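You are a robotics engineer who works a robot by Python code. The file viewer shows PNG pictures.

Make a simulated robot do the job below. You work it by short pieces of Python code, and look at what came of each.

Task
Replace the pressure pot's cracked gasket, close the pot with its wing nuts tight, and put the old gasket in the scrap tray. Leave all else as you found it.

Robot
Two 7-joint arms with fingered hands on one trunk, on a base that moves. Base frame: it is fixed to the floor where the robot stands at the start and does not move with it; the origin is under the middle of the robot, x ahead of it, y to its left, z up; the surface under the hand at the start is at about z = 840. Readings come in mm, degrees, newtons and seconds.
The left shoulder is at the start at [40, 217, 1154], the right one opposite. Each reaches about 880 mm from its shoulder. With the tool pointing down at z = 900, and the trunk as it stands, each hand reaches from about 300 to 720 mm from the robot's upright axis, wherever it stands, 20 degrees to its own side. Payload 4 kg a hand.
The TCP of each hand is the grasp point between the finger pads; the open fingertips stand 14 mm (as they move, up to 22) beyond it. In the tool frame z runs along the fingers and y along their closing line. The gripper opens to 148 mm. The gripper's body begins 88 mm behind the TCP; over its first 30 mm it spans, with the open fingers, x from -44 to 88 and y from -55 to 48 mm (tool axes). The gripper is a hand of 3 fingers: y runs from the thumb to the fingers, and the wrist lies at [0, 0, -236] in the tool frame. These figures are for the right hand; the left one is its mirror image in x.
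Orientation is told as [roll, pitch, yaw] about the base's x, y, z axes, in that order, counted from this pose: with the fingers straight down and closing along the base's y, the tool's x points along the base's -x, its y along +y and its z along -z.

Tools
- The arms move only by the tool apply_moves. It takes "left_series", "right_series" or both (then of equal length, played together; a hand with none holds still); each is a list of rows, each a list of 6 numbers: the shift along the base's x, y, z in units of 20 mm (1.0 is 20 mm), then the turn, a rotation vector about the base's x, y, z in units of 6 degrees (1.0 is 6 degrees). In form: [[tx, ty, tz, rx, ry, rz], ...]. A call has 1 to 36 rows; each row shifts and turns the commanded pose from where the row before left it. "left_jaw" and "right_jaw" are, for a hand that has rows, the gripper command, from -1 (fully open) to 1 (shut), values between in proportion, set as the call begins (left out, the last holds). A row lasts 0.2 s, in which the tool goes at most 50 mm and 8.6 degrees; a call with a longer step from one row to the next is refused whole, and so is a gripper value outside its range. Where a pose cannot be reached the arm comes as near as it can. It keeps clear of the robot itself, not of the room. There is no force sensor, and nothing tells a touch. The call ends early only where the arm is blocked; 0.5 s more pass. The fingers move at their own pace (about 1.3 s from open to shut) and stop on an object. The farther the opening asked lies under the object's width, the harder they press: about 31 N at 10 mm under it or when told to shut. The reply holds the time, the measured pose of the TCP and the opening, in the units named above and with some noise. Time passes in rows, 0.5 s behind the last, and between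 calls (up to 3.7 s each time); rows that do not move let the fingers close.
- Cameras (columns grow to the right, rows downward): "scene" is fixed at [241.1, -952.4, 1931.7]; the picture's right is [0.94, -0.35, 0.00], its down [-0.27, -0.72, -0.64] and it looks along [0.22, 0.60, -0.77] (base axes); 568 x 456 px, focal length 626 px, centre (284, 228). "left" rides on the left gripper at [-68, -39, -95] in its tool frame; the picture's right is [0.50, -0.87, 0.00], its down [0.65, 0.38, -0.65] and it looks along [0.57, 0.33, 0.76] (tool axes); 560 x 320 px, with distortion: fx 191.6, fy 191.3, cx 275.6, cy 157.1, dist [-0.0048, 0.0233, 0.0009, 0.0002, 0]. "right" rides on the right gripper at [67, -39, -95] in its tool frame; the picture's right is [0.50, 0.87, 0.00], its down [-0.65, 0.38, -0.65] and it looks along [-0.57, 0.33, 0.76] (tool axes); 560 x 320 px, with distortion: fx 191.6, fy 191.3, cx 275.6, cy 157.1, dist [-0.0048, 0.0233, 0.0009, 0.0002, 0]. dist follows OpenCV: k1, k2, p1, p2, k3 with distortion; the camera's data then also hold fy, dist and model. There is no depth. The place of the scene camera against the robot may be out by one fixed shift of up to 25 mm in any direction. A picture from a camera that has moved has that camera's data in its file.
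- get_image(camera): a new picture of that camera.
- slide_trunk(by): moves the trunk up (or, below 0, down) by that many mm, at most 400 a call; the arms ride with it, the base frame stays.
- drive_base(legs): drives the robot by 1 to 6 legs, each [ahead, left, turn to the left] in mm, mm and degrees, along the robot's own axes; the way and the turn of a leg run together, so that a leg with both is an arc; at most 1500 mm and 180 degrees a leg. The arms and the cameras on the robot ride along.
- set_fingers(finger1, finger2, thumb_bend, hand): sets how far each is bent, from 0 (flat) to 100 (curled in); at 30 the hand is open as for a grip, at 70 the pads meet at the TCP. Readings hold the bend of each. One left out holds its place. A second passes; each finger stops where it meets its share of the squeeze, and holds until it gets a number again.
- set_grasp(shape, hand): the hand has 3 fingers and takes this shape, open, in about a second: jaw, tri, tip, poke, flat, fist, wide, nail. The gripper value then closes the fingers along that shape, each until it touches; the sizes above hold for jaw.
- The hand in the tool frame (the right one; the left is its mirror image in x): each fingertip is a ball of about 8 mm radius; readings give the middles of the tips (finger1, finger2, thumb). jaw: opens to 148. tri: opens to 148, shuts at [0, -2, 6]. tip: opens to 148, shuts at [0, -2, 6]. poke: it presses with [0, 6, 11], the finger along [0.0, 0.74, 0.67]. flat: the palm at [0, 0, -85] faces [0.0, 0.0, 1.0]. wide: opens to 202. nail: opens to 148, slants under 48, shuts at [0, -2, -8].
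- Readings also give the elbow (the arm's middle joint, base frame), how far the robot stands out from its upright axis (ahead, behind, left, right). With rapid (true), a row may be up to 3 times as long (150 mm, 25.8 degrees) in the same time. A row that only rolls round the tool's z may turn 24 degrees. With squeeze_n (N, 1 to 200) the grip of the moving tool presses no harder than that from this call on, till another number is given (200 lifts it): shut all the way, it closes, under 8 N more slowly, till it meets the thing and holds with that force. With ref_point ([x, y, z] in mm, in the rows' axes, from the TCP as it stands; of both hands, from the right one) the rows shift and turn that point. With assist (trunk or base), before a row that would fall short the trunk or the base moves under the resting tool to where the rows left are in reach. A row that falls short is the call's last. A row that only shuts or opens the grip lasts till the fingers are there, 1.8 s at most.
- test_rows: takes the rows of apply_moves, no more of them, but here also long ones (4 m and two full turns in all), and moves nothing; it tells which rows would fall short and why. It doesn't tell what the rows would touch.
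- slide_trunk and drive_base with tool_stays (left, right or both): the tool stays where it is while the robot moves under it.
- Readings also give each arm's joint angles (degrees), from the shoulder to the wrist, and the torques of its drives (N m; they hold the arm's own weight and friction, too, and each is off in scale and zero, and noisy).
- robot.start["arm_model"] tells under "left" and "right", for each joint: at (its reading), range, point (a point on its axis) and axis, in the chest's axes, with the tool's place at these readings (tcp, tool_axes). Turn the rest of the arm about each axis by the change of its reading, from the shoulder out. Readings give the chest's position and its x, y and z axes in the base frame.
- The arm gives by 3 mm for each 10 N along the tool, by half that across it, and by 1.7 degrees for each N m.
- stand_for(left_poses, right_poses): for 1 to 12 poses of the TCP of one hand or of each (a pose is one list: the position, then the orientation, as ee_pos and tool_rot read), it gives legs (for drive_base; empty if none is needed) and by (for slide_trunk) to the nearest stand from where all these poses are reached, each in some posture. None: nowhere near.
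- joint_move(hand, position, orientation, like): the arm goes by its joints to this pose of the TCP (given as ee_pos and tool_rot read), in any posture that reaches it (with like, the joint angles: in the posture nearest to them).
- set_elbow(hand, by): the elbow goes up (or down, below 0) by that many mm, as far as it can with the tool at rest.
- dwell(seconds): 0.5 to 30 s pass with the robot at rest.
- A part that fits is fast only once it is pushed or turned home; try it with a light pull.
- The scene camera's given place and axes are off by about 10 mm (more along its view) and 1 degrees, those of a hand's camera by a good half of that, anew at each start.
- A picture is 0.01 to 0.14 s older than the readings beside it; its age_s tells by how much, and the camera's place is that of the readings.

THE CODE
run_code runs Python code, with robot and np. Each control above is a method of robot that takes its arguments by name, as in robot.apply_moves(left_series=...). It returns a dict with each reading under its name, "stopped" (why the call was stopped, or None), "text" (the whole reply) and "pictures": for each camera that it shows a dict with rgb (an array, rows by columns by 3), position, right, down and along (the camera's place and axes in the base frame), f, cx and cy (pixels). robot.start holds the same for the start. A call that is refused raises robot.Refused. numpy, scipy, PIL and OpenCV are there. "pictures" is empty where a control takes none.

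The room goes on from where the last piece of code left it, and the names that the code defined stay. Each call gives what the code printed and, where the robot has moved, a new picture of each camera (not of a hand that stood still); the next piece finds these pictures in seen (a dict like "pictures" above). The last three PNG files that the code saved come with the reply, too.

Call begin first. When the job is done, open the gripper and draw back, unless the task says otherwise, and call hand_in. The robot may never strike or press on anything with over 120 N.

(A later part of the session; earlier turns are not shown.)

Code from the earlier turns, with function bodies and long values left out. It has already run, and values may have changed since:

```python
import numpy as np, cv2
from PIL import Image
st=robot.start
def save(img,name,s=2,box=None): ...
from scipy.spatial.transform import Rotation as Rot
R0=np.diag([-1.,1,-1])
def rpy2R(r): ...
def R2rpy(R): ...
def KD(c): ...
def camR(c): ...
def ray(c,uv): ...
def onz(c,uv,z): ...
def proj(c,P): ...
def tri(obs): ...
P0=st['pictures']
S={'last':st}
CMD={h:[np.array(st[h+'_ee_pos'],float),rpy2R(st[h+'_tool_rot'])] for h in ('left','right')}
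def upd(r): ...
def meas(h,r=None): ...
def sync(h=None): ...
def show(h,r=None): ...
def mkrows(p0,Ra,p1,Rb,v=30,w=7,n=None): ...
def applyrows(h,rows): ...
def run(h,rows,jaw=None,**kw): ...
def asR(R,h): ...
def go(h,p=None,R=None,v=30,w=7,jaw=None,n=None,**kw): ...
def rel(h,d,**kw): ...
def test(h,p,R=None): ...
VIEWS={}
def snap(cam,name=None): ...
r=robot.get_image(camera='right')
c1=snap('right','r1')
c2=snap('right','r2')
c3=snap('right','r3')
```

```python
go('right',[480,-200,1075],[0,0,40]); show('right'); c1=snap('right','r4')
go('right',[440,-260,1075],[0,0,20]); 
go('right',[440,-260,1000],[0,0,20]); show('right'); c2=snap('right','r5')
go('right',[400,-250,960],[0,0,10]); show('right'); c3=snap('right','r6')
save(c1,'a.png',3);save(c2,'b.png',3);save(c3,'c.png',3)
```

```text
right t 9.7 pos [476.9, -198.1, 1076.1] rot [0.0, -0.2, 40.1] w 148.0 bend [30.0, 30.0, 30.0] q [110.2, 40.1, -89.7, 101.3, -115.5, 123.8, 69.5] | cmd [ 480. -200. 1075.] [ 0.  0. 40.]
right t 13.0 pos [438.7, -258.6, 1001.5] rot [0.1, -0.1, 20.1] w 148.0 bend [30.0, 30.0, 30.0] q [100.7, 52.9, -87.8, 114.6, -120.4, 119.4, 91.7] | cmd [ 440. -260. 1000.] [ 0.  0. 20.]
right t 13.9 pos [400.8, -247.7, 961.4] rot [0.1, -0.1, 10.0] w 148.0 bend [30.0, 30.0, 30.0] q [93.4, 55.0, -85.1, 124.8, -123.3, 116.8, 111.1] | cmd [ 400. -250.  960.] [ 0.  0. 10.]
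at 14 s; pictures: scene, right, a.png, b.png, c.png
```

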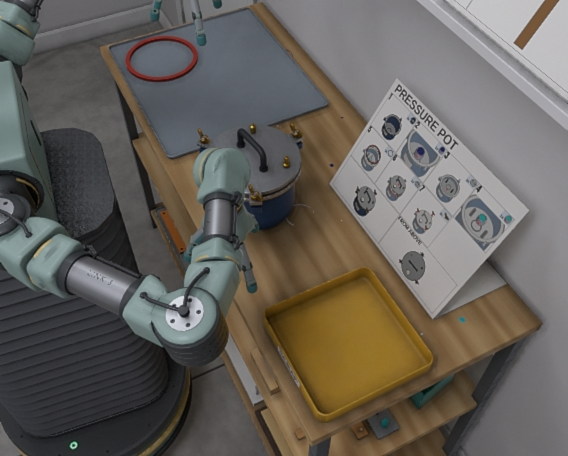

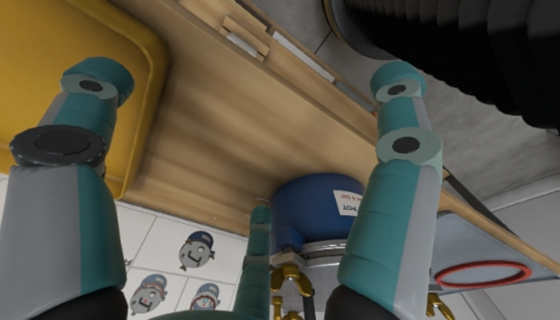

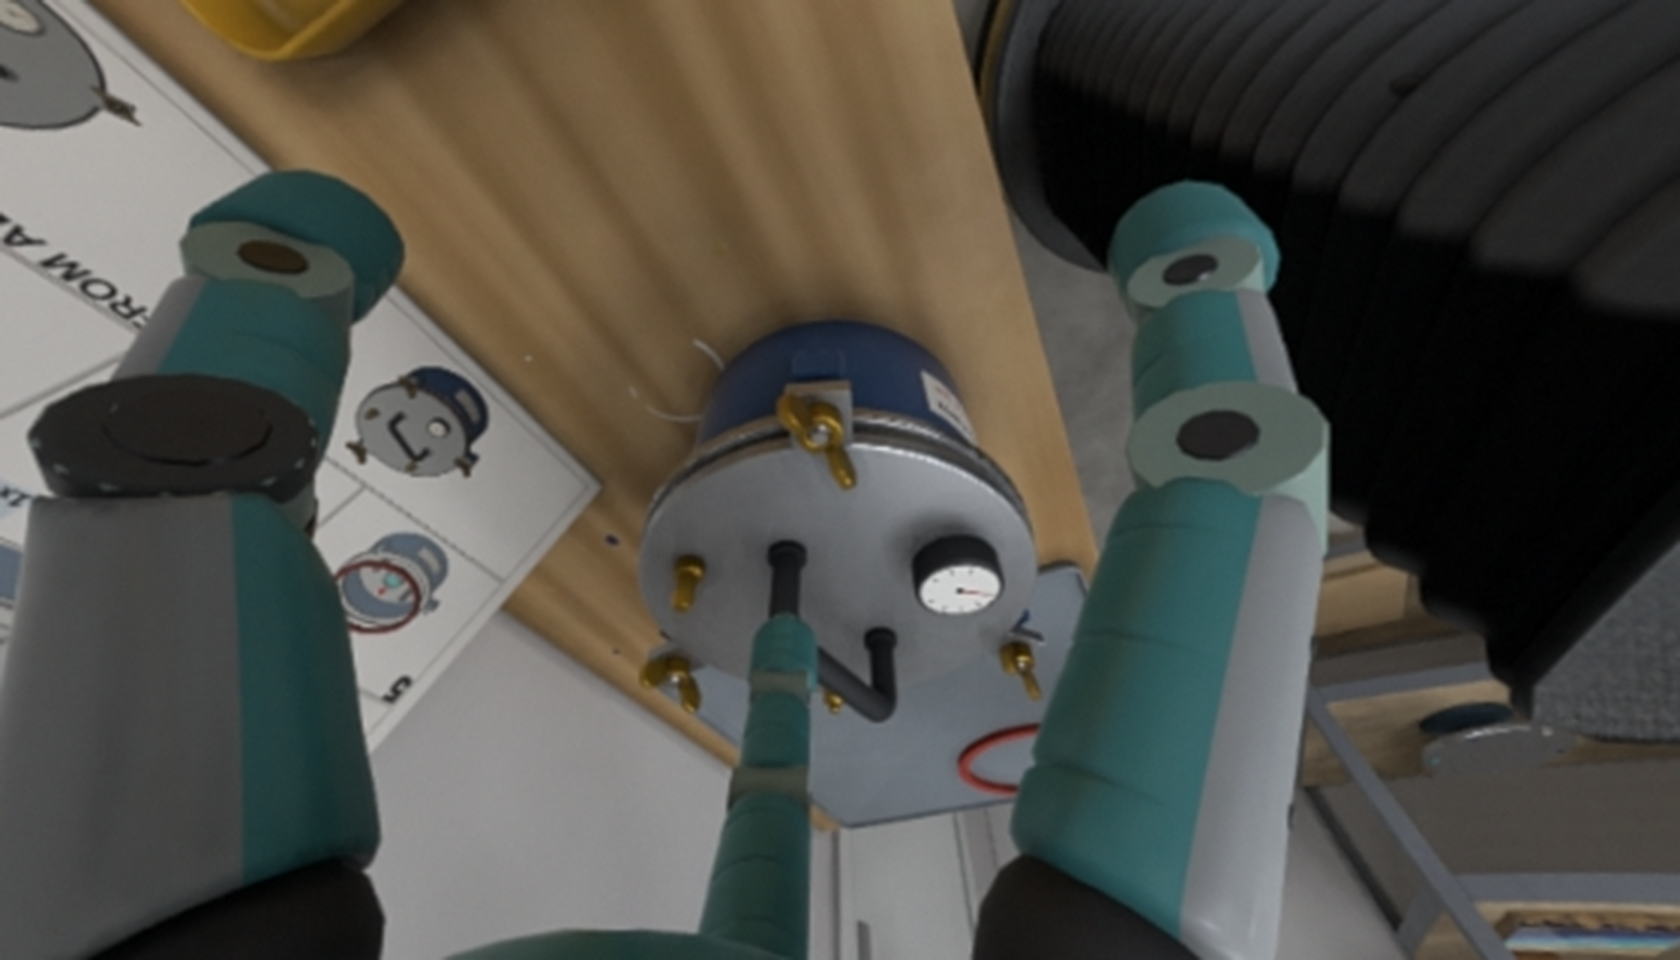

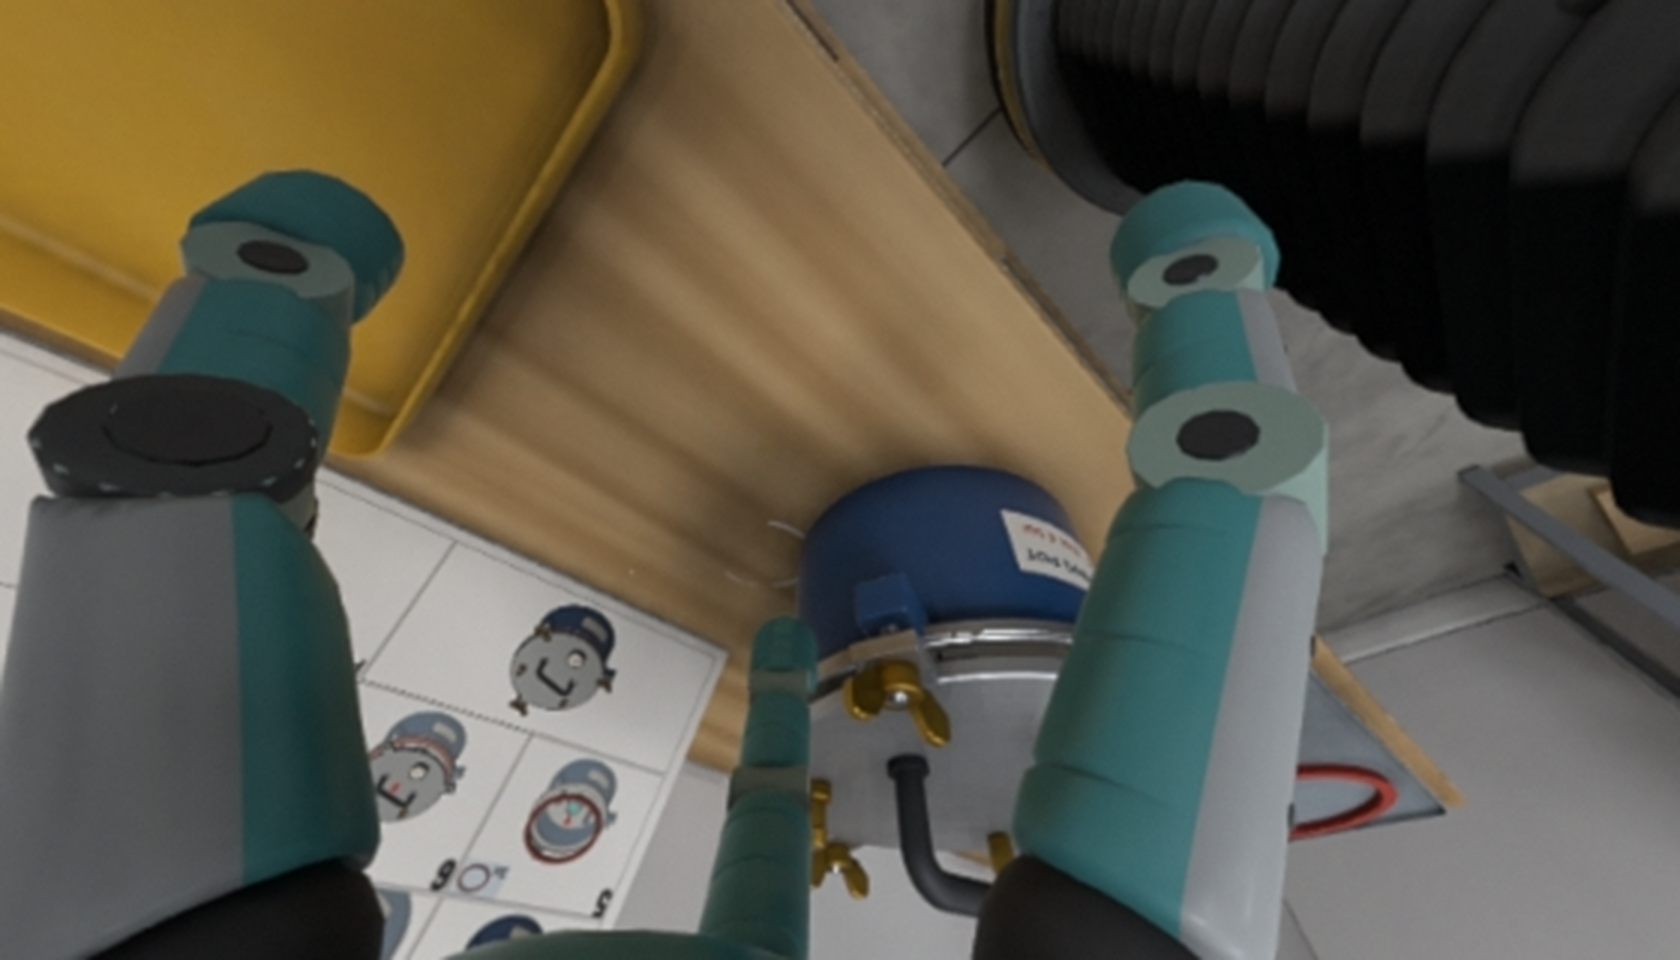

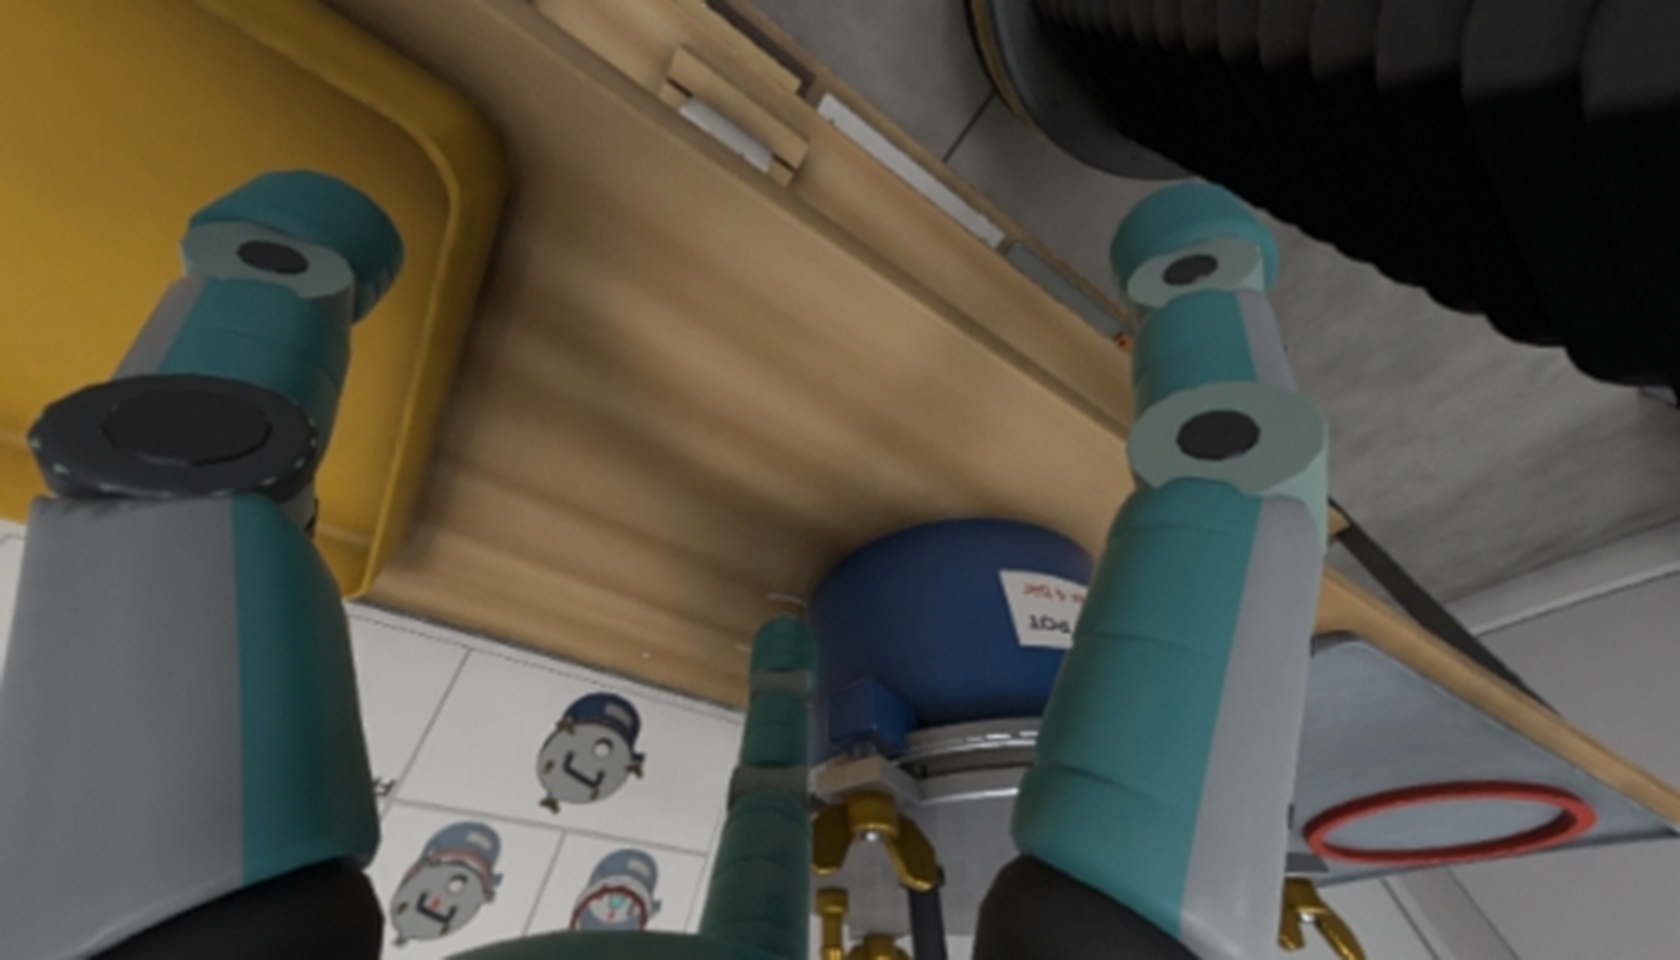

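```python
go('right',[420,-260,1090],[0,0,10]); show('right')
for i in range(5):
    upd(robot.dwell(seconds=0.5)); c=snap('right'); 
    print(S['last']['right_ee_pos'],S['last']['right_tool_rot'],S['last']['right_joint angles'],S['last']['right_joint torques'],c['position'],(c['position']-c['tp'])@c['tR'],S['last']['chest position'],S['last']['robot x, y, heading'])
print(np.round(c['tR'].T@camR(c),4).tolist())
```

```text
right t 15.6 pos [420.0, -259.5, 1090.5] rot [0.1, 0.0, 10.0] w 148.0 bend [30.0, 30.0, 30.0] q [111.6, 52.0, -85.3, 112.3, -117.2, 131.7, 95.4] | cmd [ 420. -260. 1090.] [ 0.  0. 10.]
[419.9, -259.5, 1090.6] [0.1, 0.0, 10.0] [111.6, 52.0, -85.3, 112.3, -117.2, 131.8, 95.4] [12.16, -3.85, 6.27, -1.8, 0.23, 0.15, 0.13] [ 359.  -310.2 1184.6] [ 68.8 -39.2 -94.1] [4.2, -0.0, 1155.0] [0.5, 2.3, 0.0]
[419.9, -259.5, 1090.5] [0.1, 0.0, 10.0] [111.6, 52.0, -85.3, 112.3, -117.2, 131.7, 95.4] [12.15, -3.59, 6.23, -1.96, 0.24, 0.2, 0.12] [ 359.  -310.2 1184.5] [ 68.8 -39.2 -94.1] [4.2, -0.0, 1155.0] [0.5, 2.3, 0.0]
[419.9, -259.5, 1090.5] [0.1, 0.0, 10.0] [111.6, 52.0, -85.3, 112.3, -117.2, 131.7, 95.4] [12.36, -3.63, 6.25, -1.94, 0.23, 0.2, 0.12] [ 359.  -310.2 1184.4] [ 68.8 -39.2 -94. ] [4.2, -0.0, 1155.0] [0.5, 2.3, 0.0]
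[419.9, -259.5, 1090.5] [0.1, 0.0, 10.0] [111.6, 52.0, -85.3, 112.3, -117.2, 131.7, 95.4] [12.29, -3.77, 6.28, -1.99, 0.24, 0.19, 0.12] [ 359.  -310.2 1184.5] [ 68.8 -39.2 -94.1] [4.2, -0.0, 1155.0] [0.5, 2.3, 0.0]
[419.9, -259.5, 1090.5] [0.1, 0.0, 10.0] [111.6, 52.0, -85.3, 112.3, -117.2, 131.7, 95.4] [12.26, -3.76, 6.26, -1.91, 0.25, 0.17, 0.12] [ 359.  -310.2 1184.5] [ 68.8 -39.2 -94.1] [4.2, -0.0, 1155.0] [0.5, 2.3, 0.0]
[[0.5016, -0.6547, -0.5655], [0.8651, 0.3794, 0.3281], [-0.0003, -0.6538, 0.7567]]
at 18 s; pictures: scene, right
```

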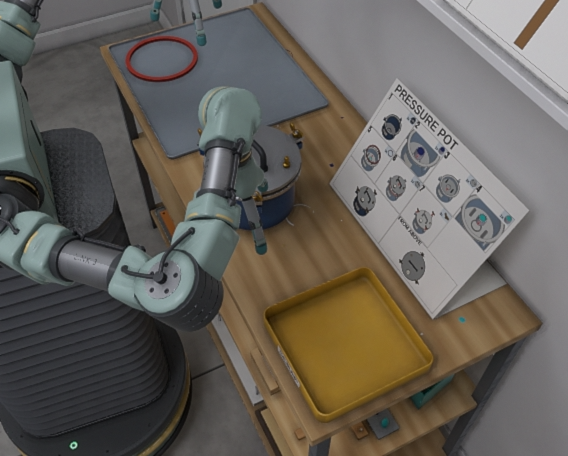

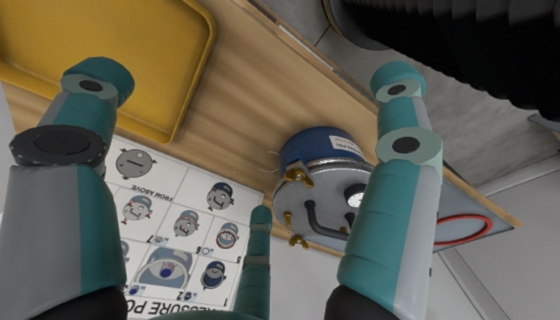

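```python
def settle(s=0.5): return upd(robot.dwell(seconds=s))
def view(h,p,R,name,**kw):
    r=go(h,p,R,**kw); settle(); c=snap(h,name); 
    print(name,c['tp'],R2rpy(c['tR']),'camoff',(c['position']-c['tp'])@c['tR'], 'base',c['position']-c['tp']-c['tR']@np.array([67 if h=='right' else -67,-39,-95]),S['last'][h+'_joint angles'])
    return c
snap('right','c0')
L=[([440,-130,1110],[0,0,-10]),([440,-30,1110],[0,0,-45]),([500,-110,1110],[0,0,35]),([560,-130,1120],[0,0,80]),([590,-70,1130],[0,0,130]),([570,0,1130],[0,0,180]),([500,30,1130],[0,0,230])]
for i,(p,R) in enumerate(L): view('right',p,R,'c%d'%(i+1))
def mosaic(names,fn,cols=2,s=1.5,box=None):
    ims=[VIEWS[n]['rgb'] if isinstance(n,str) else (n['rgb'] if isinstance(n,dict) else n) for n in names]
    if box: ims=[im[box[1]:box[3],box[0]:box[2]] for im in ims]
    while len(ims)%cols: ims.append(np.zeros_like(ims[0]))
    save(np.vstack([np.hstack(ims[i:i+cols]) for i in range(0,len(ims),cols)]),fn,s)
mosaic(['c%d'%i for i in range(8)],'a.png')
```

```text
c1 [ 439.4 -129.4 1111.9] [ 0.2 -0.4 -9.9] camoff [ 66.6 -40.2 -94.6] base [ 0.2 -1.3 -0.4] [108.4, 31.6, -78.3, 104.5, -119.0, 134.0, 127.6]
c2 [ 436.9  -27.9 1110.9] [ -0.3  -0.2 -44.9] camoff [ 64.6 -38.9 -95.5] base [ 1.8 -1.6  0.5] [104.3, 15.4, -72.4, 96.6, -127.7, 140.6, 166.6]
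c3 [ 498.6 -109.9 1110.9] [ 0.1  0.3 34.9] camoff [ 69.  -39.  -94.2] base [-1.7 -1.1 -0.8] [112.5, 25.3, -88.7, 89.0, -114.1, 126.0, 76.5]
c4 [ 558.4 -130.  1118.9] [ 0.1  0.  80.2] camoff [ 69.1 -37.9 -95.1] base [-1.5 -1.9  0.1] [116.4, 21.5, -98.8, 71.8, -109.3, 122.1, 17.9]
c5 [ 589.4  -70.1 1132. ] [  0.3   0.  130.3] camoff [ 67.4 -39.9 -93.9] base [ 0.9  0.3 -1.1] [117.7, 7.9, -105.0, 52.8, -104.0, 122.0, -39.0]
c6 [ 569.    -0.  1131.8] [  0.3  -0.3 180. ] camoff [ 67.7 -38.  -95.4] base [ 0.7 -1.   0.4] [118.5, 0.5, -105.0, 51.5, -99.8, 120.0, -81.7]
c7 [ 500.4   31.8 1132.1] [   0.2   -0.2 -130. ] camoff [ 65.2 -39.1 -93.1] base [-1.2 -1.4 -1.9] [120.2, 4.1, -98.3, 71.6, -98.4, 115.4, -111.9]
at 38 s; pictures: scene, right, a.png
```

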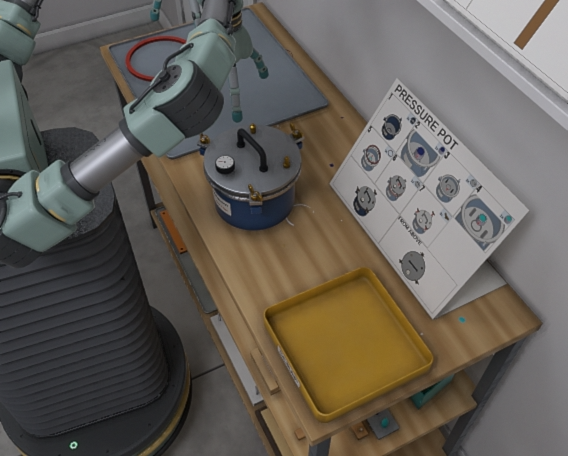

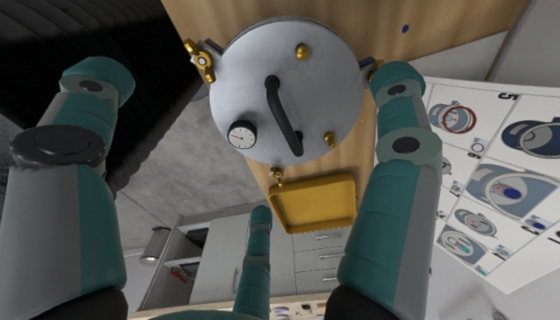

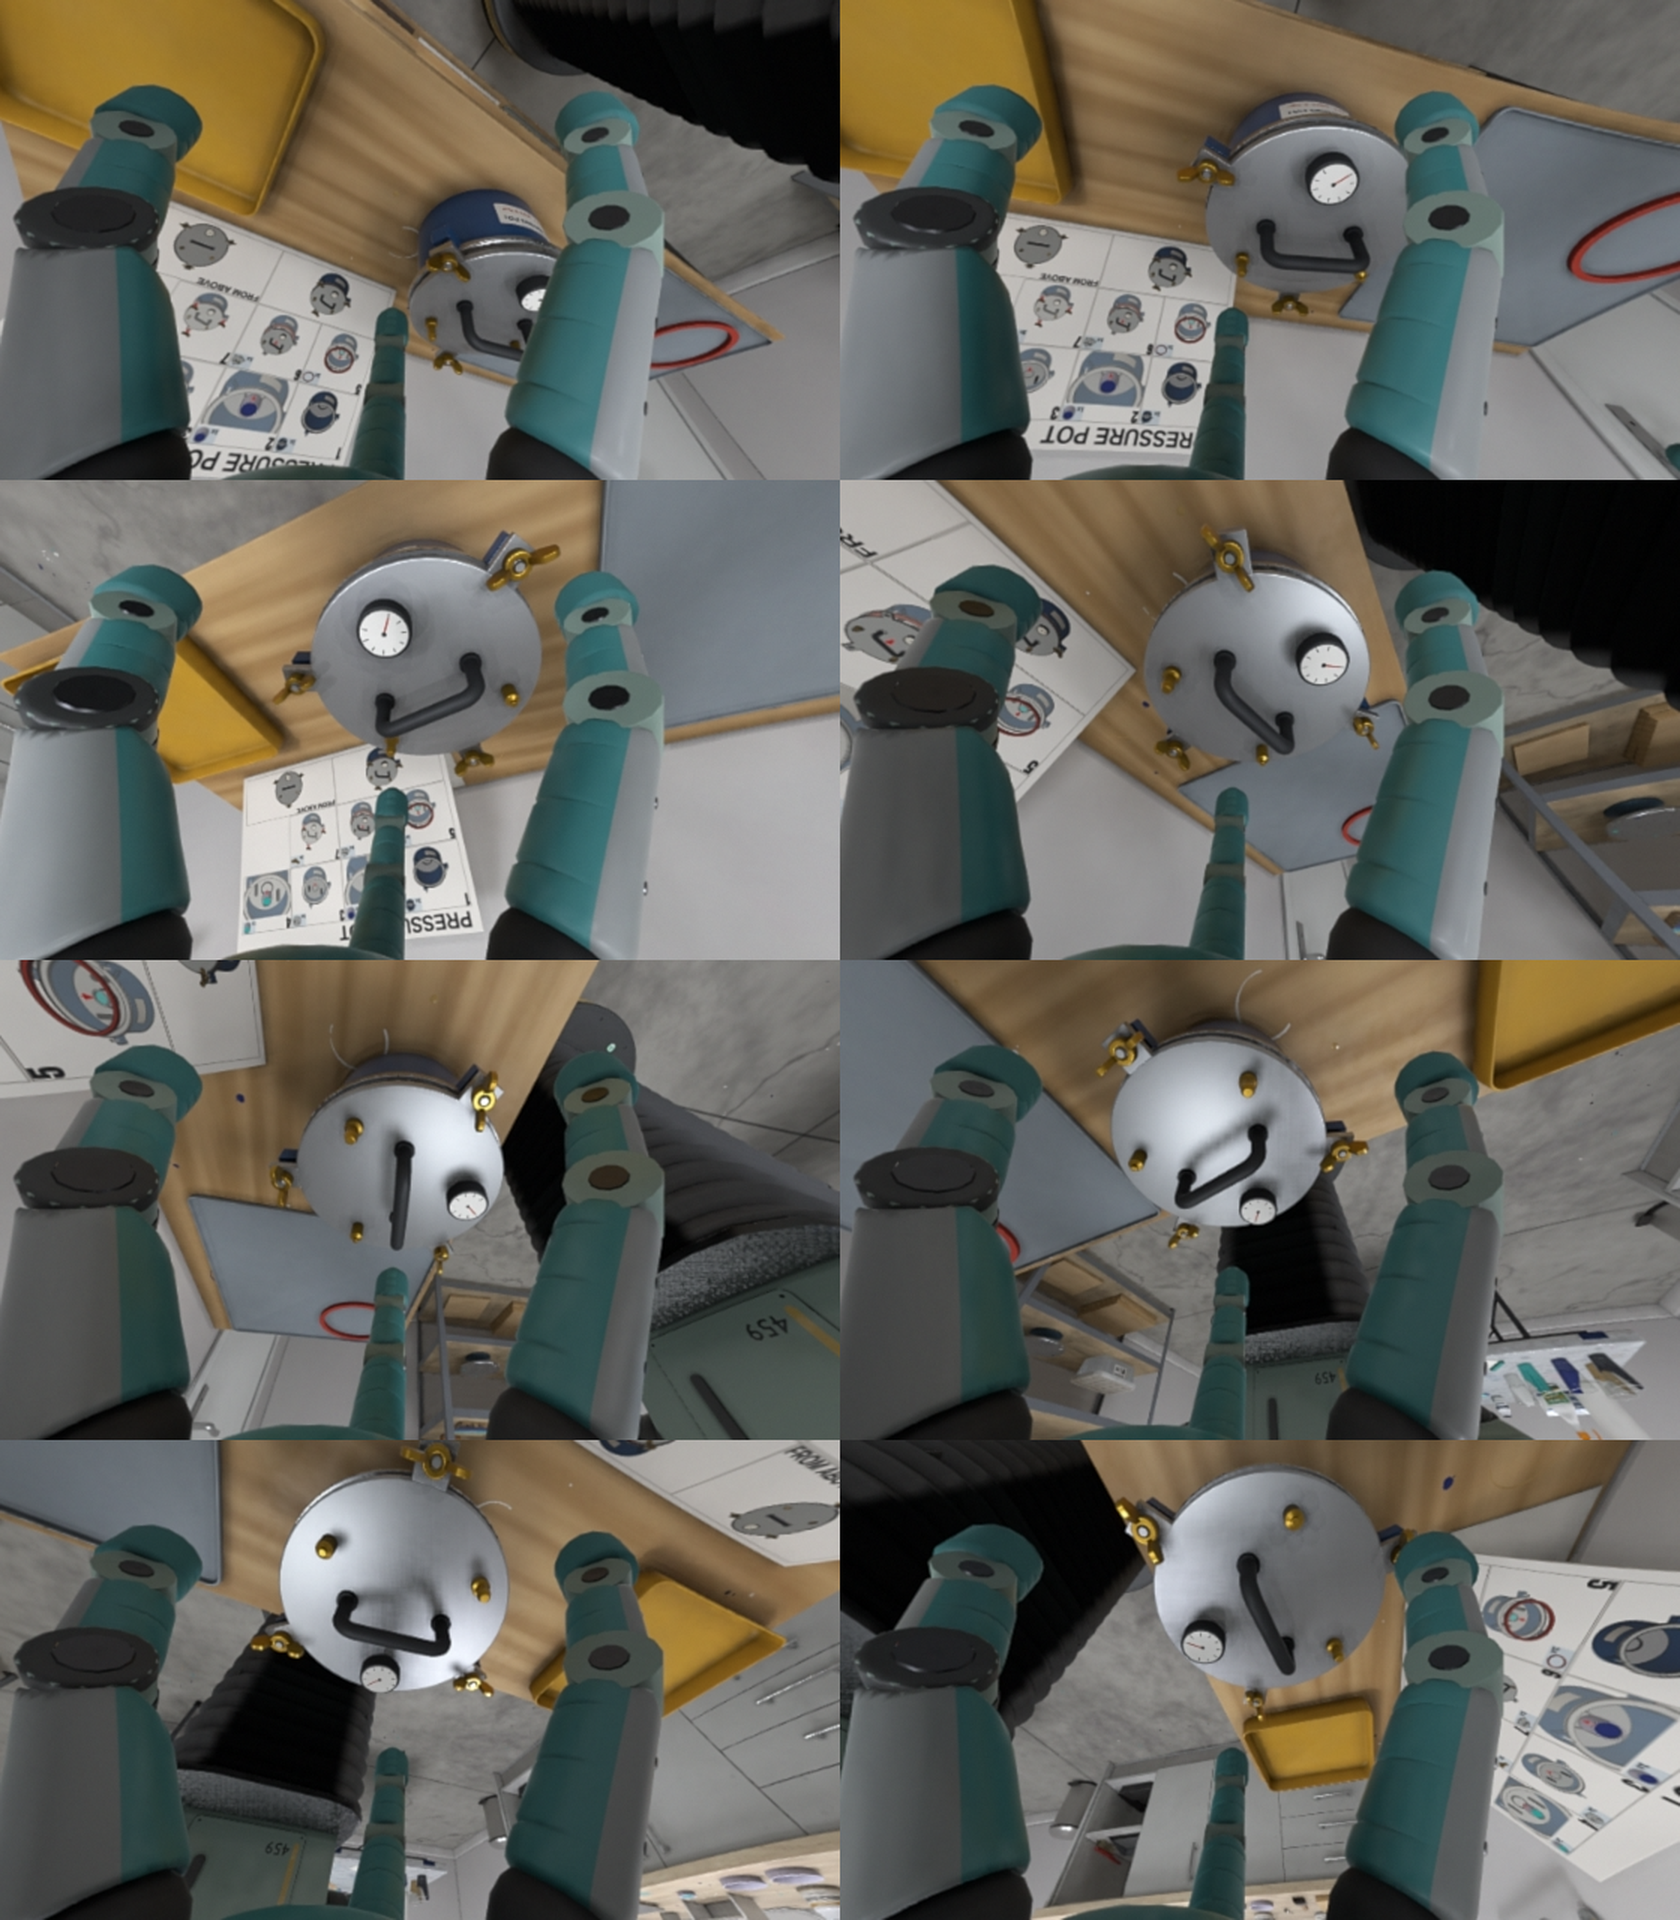

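```python
def u3(x,y): return ((x+.5)/3-.5,(y+.5)/3-.5)
OBS={'A':{'r0':u3(766,412),'r1':u3(612,370),'r2':u3(788,325),'r3':u3(873,209),'r4':u3(820,433),'r5':u3(897,697)},
'B':{'r1':u3(905,579),'r2':u3(886,633),'r3':u3(636,533),'r4':u3(675,678),'c6':((436+.5)/1.5-.5,(1461-1440+.5)/1.5-.5)},
'C':{'r1':u3(1097,257),'c2':((519+.5)/1.5-.5,(566-480+.5)/1.5-.5),'c7':((1141-840+.5)/1.5-.5,(1531-1440+.5)/1.5-.5)},
'G':{'r0':u3(998,467),'r1':u3(833,313),'r2':u3(1059,392),'r3':u3(978,435),'r4':u3(960,591)},
'dot':{'r3':u3(566,413),'r4':u3(611,540),'c7':((1448-840)/1.5,(1482-1440)/1.5)}}
PT={}
for k,o in OBS.items():
    PT[k],e=tri([(VIEWS[n],uv) for n,uv in o.items()]); print(k,PT[k],e)
from PIL import ImageDraw
def patches(items,fn,half=12,s=8,cols=8):
    W=2*half*s; rows=(len(items)+cols-1)//cols
    out=Image.new('RGB',(cols*W,rows*W))
    for i,(lab,c,uv) in enumerate(items):
        M=np.array([[1/s,0,uv[0]-(W/2-.5)/s],[0,1/s,uv[1]-(W/2-.5)/s]])
        im=cv2.warpAffine(np.asarray(c['rgb']),M,(W,W),flags=cv2.INTER_CUBIC|cv2.WARP_INVERSE_MAP)
        im=Image.fromarray(im);d=ImageDraw.Draw(im)
        for a,b in(((W/2-8,W/2),(W/2-2,W/2)),((W/2+2,W/2),(W/2+8,W/2)),((W/2,W/2-8),(W/2,W/2-2)),((W/2,W/2+2),(W/2,W/2+8))): d.line([a,b],fill=(255,0,255))
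        d.text((2,2),lab,fill=(0,255,0)); d.rectangle([0,0,W-1,W-1],outline=(0,0,0))
        out.paste(im,((i%cols)*W,(i//cols)*W))
    out.save(fn)
items=[]
CN=['c%d'%i for i in range(8)]
for k in ['A','B','C','G','dot']:
    for n in CN: items.append((k+' '+n,VIEWS[n],proj(VIEWS[n],PT[k])[0]))
patches(items,'a.png')
```

```text
A [ 494.9 -150.8  990.8] [4.4 8.1 2.8 9.9 4.3 2.1]
B [641.3  -0.5 988.3] [ 9.1  7.6  7.7  4.7 20.9]
C [429.5  52.4 991.9] [ 8.9  6.7 15.2]
G [ 461.9  -51.2 1002.2] [3.4 8.1 2.3 8.6 5. ]
dot [744.1  13.8 829.6] [10.2  9.1 19.1]
at 38 s; pictures: a.png
```

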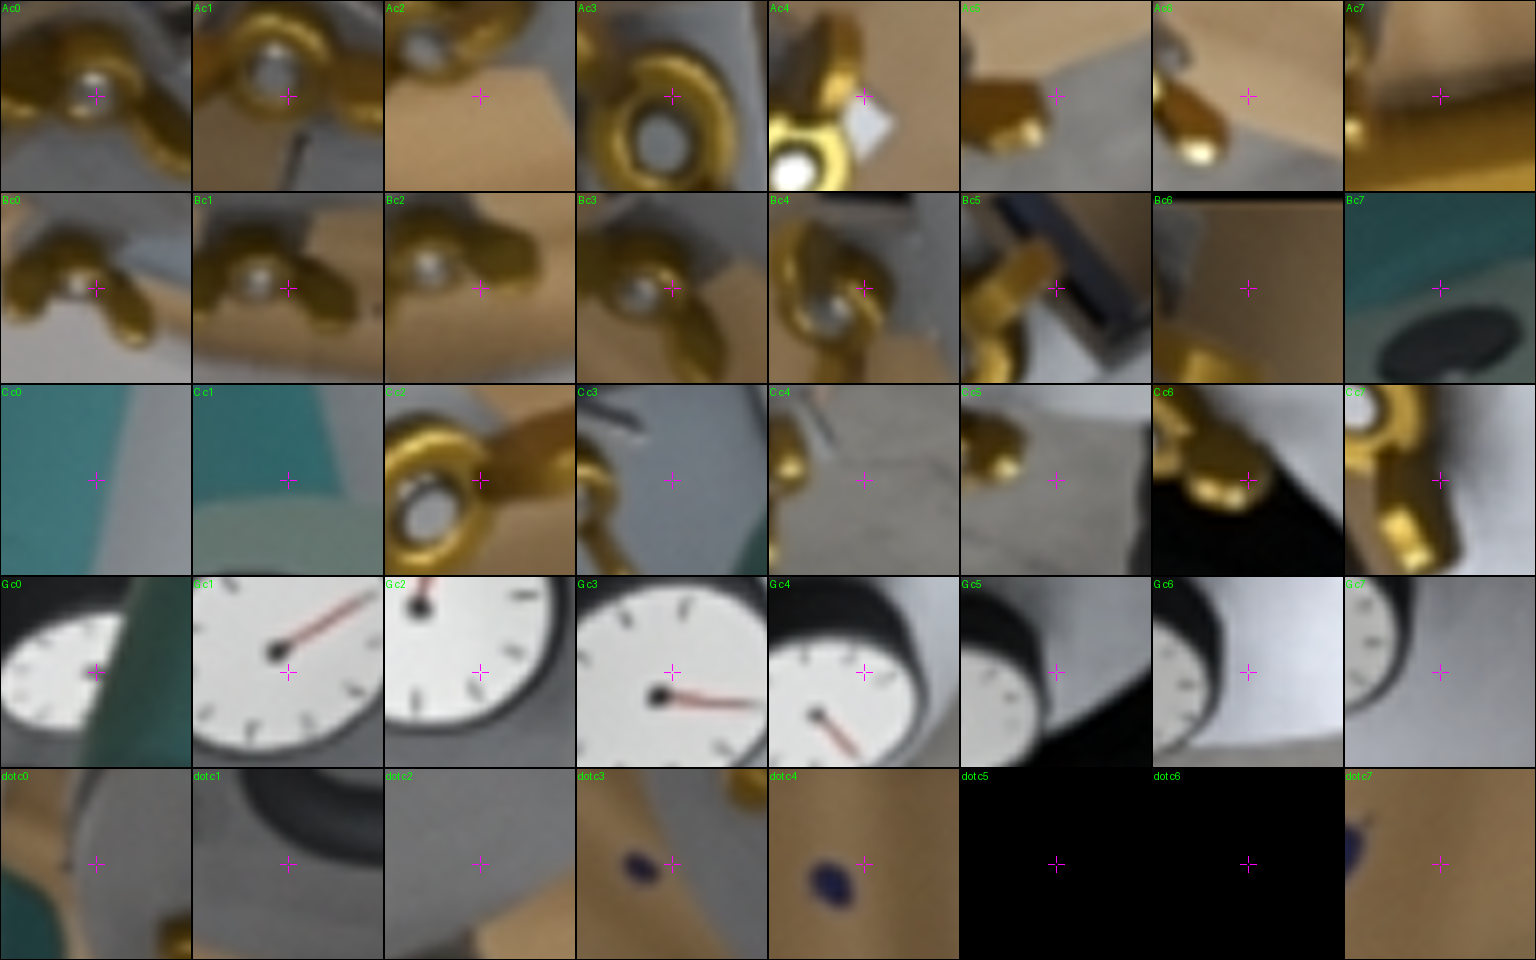

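```python
from scipy.optimize import least_squares
def um(x,y): return ((x%840+.5)/1.5-.5,(y%480+.5)/1.5-.5)
add={'A':{'c0':(448,263),'c1':(1206,173),'c2':(297,686),'c3':(1233,560),'c4':(485,1101),'c5':(1343,1153),'c6':(474,1685)},
'B':{'c0':(447,360),'c1':(1290,303),'c2':(475,760),'c3':(1174,751),'c4':(281,1184),'c5':(1123,1053)},
'C':{'c6':(279,1644),'c5':(1184,1234)},
'G':{'c1':(1333,185),'c2':(384,634),'c3':(1323,665),'c4':(467,1206),'c5':(1258,1211),'c6':(379,1678),'c7':(1203,1647)},
'dot':{'c3':(1145,704),'c4':(240,1098)}}
for k in add:
    for n,xy in add[k].items(): OBS[k][n]=um(*xy)
CAL={'right':np.zeros(6),'left':np.zeros(6),'scene':np.zeros(6)}
VIEWS['s0']['cam']='scene'
NOMP={'right':np.array([67,-39,-95.]),'left':np.array([-68,-39,-95.])}
def fix(c,cal=None,dv=None):
    cal=CAL[c['cam']] if cal is None else cal
    R=camR(c); d=dict(c)
    p=np.array(c['position'],float)+R@cal[:3]; R=R@Rot.from_rotvec(cal[3:6],degrees=True).as_matrix()
    if dv is not None: p=p+dv[:3]; R=Rot.from_rotvec(dv[3:],degrees=True).as_matrix()@R
    d['position']=p; d['right'],d['down'],d['along']=R.T
    return d
def BA(OBS,cams=('right',),sp=1.0,sr=0.15,spx=0.4,verbose=True):
    ks=list(OBS); vs=sorted({n for o in OBS.values() for n in o if VIEWS[n]['cam']!='scene'})
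    for k in ks:
        if k not in PT: PT[k]=tri([(fix(VIEWS[n]),uv) for n,uv in OBS[k].items()])[0]
    x0=np.r_[np.concatenate([CAL[c] for c in cams]),np.concatenate([PT[k] for k in ks]),np.zeros(6*len(vs))]
    nc=6*len(cams); npt=3*len(ks)
    def unpack(x):
        cal=dict(CAL); 
        for i,c in enumerate(cams): cal[c]=x[6*i:6*i+6]
        return cal,x[nc:nc+npt].reshape(-1,3),x[nc+npt:].reshape(-1,6)
    def res(x,det=False):
        cal,P,dv=unpack(x); out=[];D={}
        for n in {n for o in OBS.values() for n in o} if det else allv:
            c=fix(VIEWS[n],cal[VIEWS[n]['cam']],dv[vs.index(n)] if n in vs else None)
            idx=[i for i,k in enumerate(ks) if n in OBS[k]]
            e=proj(c,P[idx])-np.array([OBS[ks[i]][n] for i in idx]); out.append(e.ravel()/spx)
            if det:
                for j,i in enumerate(idx): D[(ks[i],n)]=e[j]
        if det: return D
        out.append((dv/np.r_[[sp]*3,[sr]*3]).ravel())
        for c in cams: out.append(cal[c]/np.array([15,15,15,2,2,2.]))
        return np.concatenate(out)
    allv=sorted({n for o in OBS.values() for n in o})
    s=least_squares(res,x0,loss='soft_l1')
    cal,P,dv=unpack(s.x)
    for c in cams: CAL[c]=cal[c].copy()
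    for k,p in zip(ks,P): PT[k]=p.copy()
    D=res(s.x,True)
    sd=np.sqrt(np.diag(np.linalg.inv(s.jac.T@s.jac)))
    if verbose:
        for i,c in enumerate(cams): print(c,np.round(CAL[c],2).tolist(),'sd',np.round(sd[6*i:6*i+6],2).tolist())
        for i,k in enumerate(ks): print(k,PT[k],'sd',sd[nc+3*i:nc+3*i+3])
        print('rms',np.sqrt(np.mean(np.array(list(D.values()))**2)),'worst',[(k,np.round(v,1).tolist()) for k,v in D.items() if np.linalg.norm(v)>0.9])
    return dict(zip(vs,dv))
DV=BA(OBS)
for n in DV: print(n,DV[n][:3],np.round(DV[n][3:],2).tolist())
items=[]
for k in ['A','B','C','G','dot']:
    for n in CN: items.append((k+' '+n,VIEWS[n],proj(fix(VIEWS[n],None,DV[n]),PT[k])[0]))
patches(items,'a.png')
```

```text
right [12.67, -0.54, -1.62, -0.25, 0.28, 0.12] sd [1.66, 9.88, 11.4, 0.24, 0.35, 0.36]
A [ 486.1 -140.8  990.3] sd [ 0.8  0.7 15.1]
B [634.8   4.8 989.5] sd [ 1.3  1.3 15.1]
C [434.7  60.7 991.6] sd [ 1.3  1.3 15.1]
G [ 452.7  -41.9 1003.7] sd [ 0.7  0.7 15.1]
dot [737.2  15.7 835.6] sd [ 2.6  2.2 15.5]
rms 0.35267761260295744 worst [(('B', 'c1'), [-0.6, 1.0]), (('A', 'c3'), [-1.6, -0.6]), (('A', 'c6'), [-0.8, -0.8])]
c0 [ 0.5 -0.   0.5] [0.05, -0.1, -0.01]
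c1 [-0.8  0.  -0. ] [0.02, -0.02, -0.04]
c2 [-0.6  0.5  0.9] [-0.01, 0.03, -0.14]
c3 [ 0.7 -0.7  0.9] [0.0, 0.01, 0.13]
c4 [0.8 0.6 0.2] [0.04, -0.05, -0.1]
c5 [ 0.3 -0.5  0.8] [-0.02, 0.01, 0.05]
c6 [-1.1  0.  -0.5] [0.07, 0.04, -0.02]
c7 [ 0.4 -0.9  0.1] [-0.14, -0.12, -0.06]
r0 [ 0.7  0.7 -0. ] [0.05, -0.05, -0.0]
r1 [-0.5 -0.1 -0.4] [-0.03, 0.12, 0.02]
r2 [-0.   0.2 -0.2] [-0.0, 0.02, 0.08]
r3 [-0.4 -0.3 -0.9] [-0.04, 0.03, 0.03]
r4 [ 0.5  0.2 -0.3] [-0.03, -0.02, -0.01]
r5 [-1.  0. -1.] [-0.05, 0.07, 0.05]
at 38 s; pictures: a.png
```

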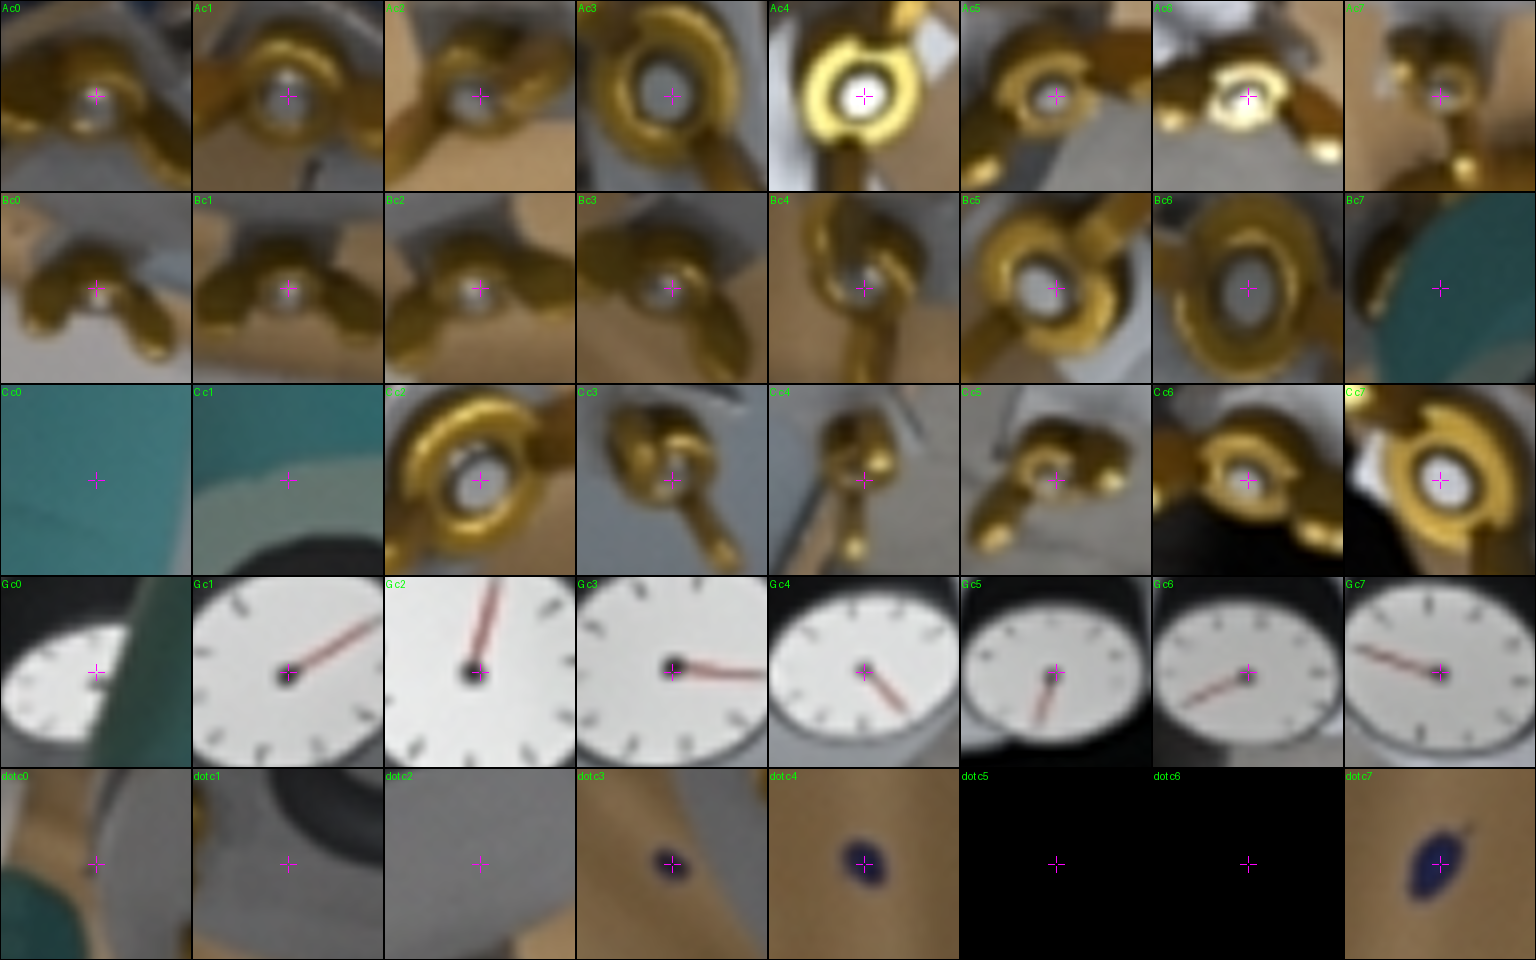

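```python
def tilt(yaw,ax,ang):
    # tool down with yaw, then turned about a base axis
    return Rot.from_rotvec(np.array(ax,float)/np.linalg.norm(ax)*ang,degrees=True).as_matrix()@rpy2R([0,0,yaw])
go('right',[500,-60,1150],[0,0,130])
go('right',[480,-100,1140],[0,0,40])
for i,(p,R) in enumerate([([490,-130,1120],tilt(50,[1,0,0],30)),([450,-100,1130],tilt(0,[0,1,0],-28)),([500,-50,1140],tilt(60,[1,0,0],-22)),([520,-60,1140],tilt(0,[0,1,0],20))]):
    print(test('right',p,R)[:80]); view('right',p,R,'t%d'%i)
go('right',[480,-200,1140],[0,0,40])
FT={}
for j in (-1,0,0.6,1):
    go('right',jaw=j,n=4); settle(); c=snap('right','f%.1f'%j); FT['f%.1f'%j]=np.array(S['last']['right_fingertips']); print(j,S['last']['right_grip_width'],S['last']['right_bend'],S['last']['right_fingertips'])
mosaic(['t0','t1','t2','t3'],'a.png',s=1.5)
mosaic(list(FT),'b.png',s=1.5)
```

```text
every row is in reach
right fingertips at the last pose, as now bent (base frame
t0 [ 490.4 -128.7 1120.7] [ 20.3 -22.7  45.9] camoff [ 68.8 -39.7 -94.8] base [-0.6 -1.5 -1.1] [97.1, 42.3, -68.0, 96.7, -100.4, 108.8, 65.9]
every row is in reach
right fingertips at the last pose, as now bent (base frame
t1 [ 451.1  -99.4 1129.4] [  0.2 -27.9  -0.2] camoff [ 68.  -40.2 -95.2] base [-1.  -1.2 -0.3] [112.4, 30.2, -77.7, 123.2, -133.0, 125.1, 138.7]
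every row is in reach
right fingertips at the last pose, as now bent (base frame
t2 [ 499.2  -50.5 1141. ] [-11.4  19.2  58. ] camoff [ 68.9 -39.6 -93. ] base [-0.4 -2.6 -1.2] [125.8, 1.6, -110.1, 71.2, -110.7, 134.1, 41.0]
every row is in reach
right fingertips at the last pose, as now bent (base frame
t3 [ 521.6  -60.4 1140. ] [-0.1 20.1 -0. ] camoff [ 67.9 -39.6 -94. ] base [-1.2 -0.6 -0.6] [117.6, 4.7, -109.2, 47.6, -103.8, 146.1, 74.8]
-1 148.0 [30.0, 30.0, 30.0] [[71.6, 41.1, 6.2], [-70.9, 40.8, 5.5], [0.4, -81.5, 6.1]]
0 74.0 [50.0, 50.0, 50.0] [[39.0, 21.6, 5.8], [-38.0, 22.3, 5.6], [-0.1, -45.0, 6.4]]
0.6 30.2 [62.0, 62.0, 62.0] [[19.0, 11.1, 4.9], [-18.9, 10.4, 5.1], [-0.6, -21.7, 5.1]]
1 0.0 [71.0, 71.0, 70.0] [[5.0, 4.0, 5.3], [-4.6, 5.5, 5.0], [-0.2, -4.6, 5.2]]
at 70 s; pictures: scene, right, a.png, b.png
```

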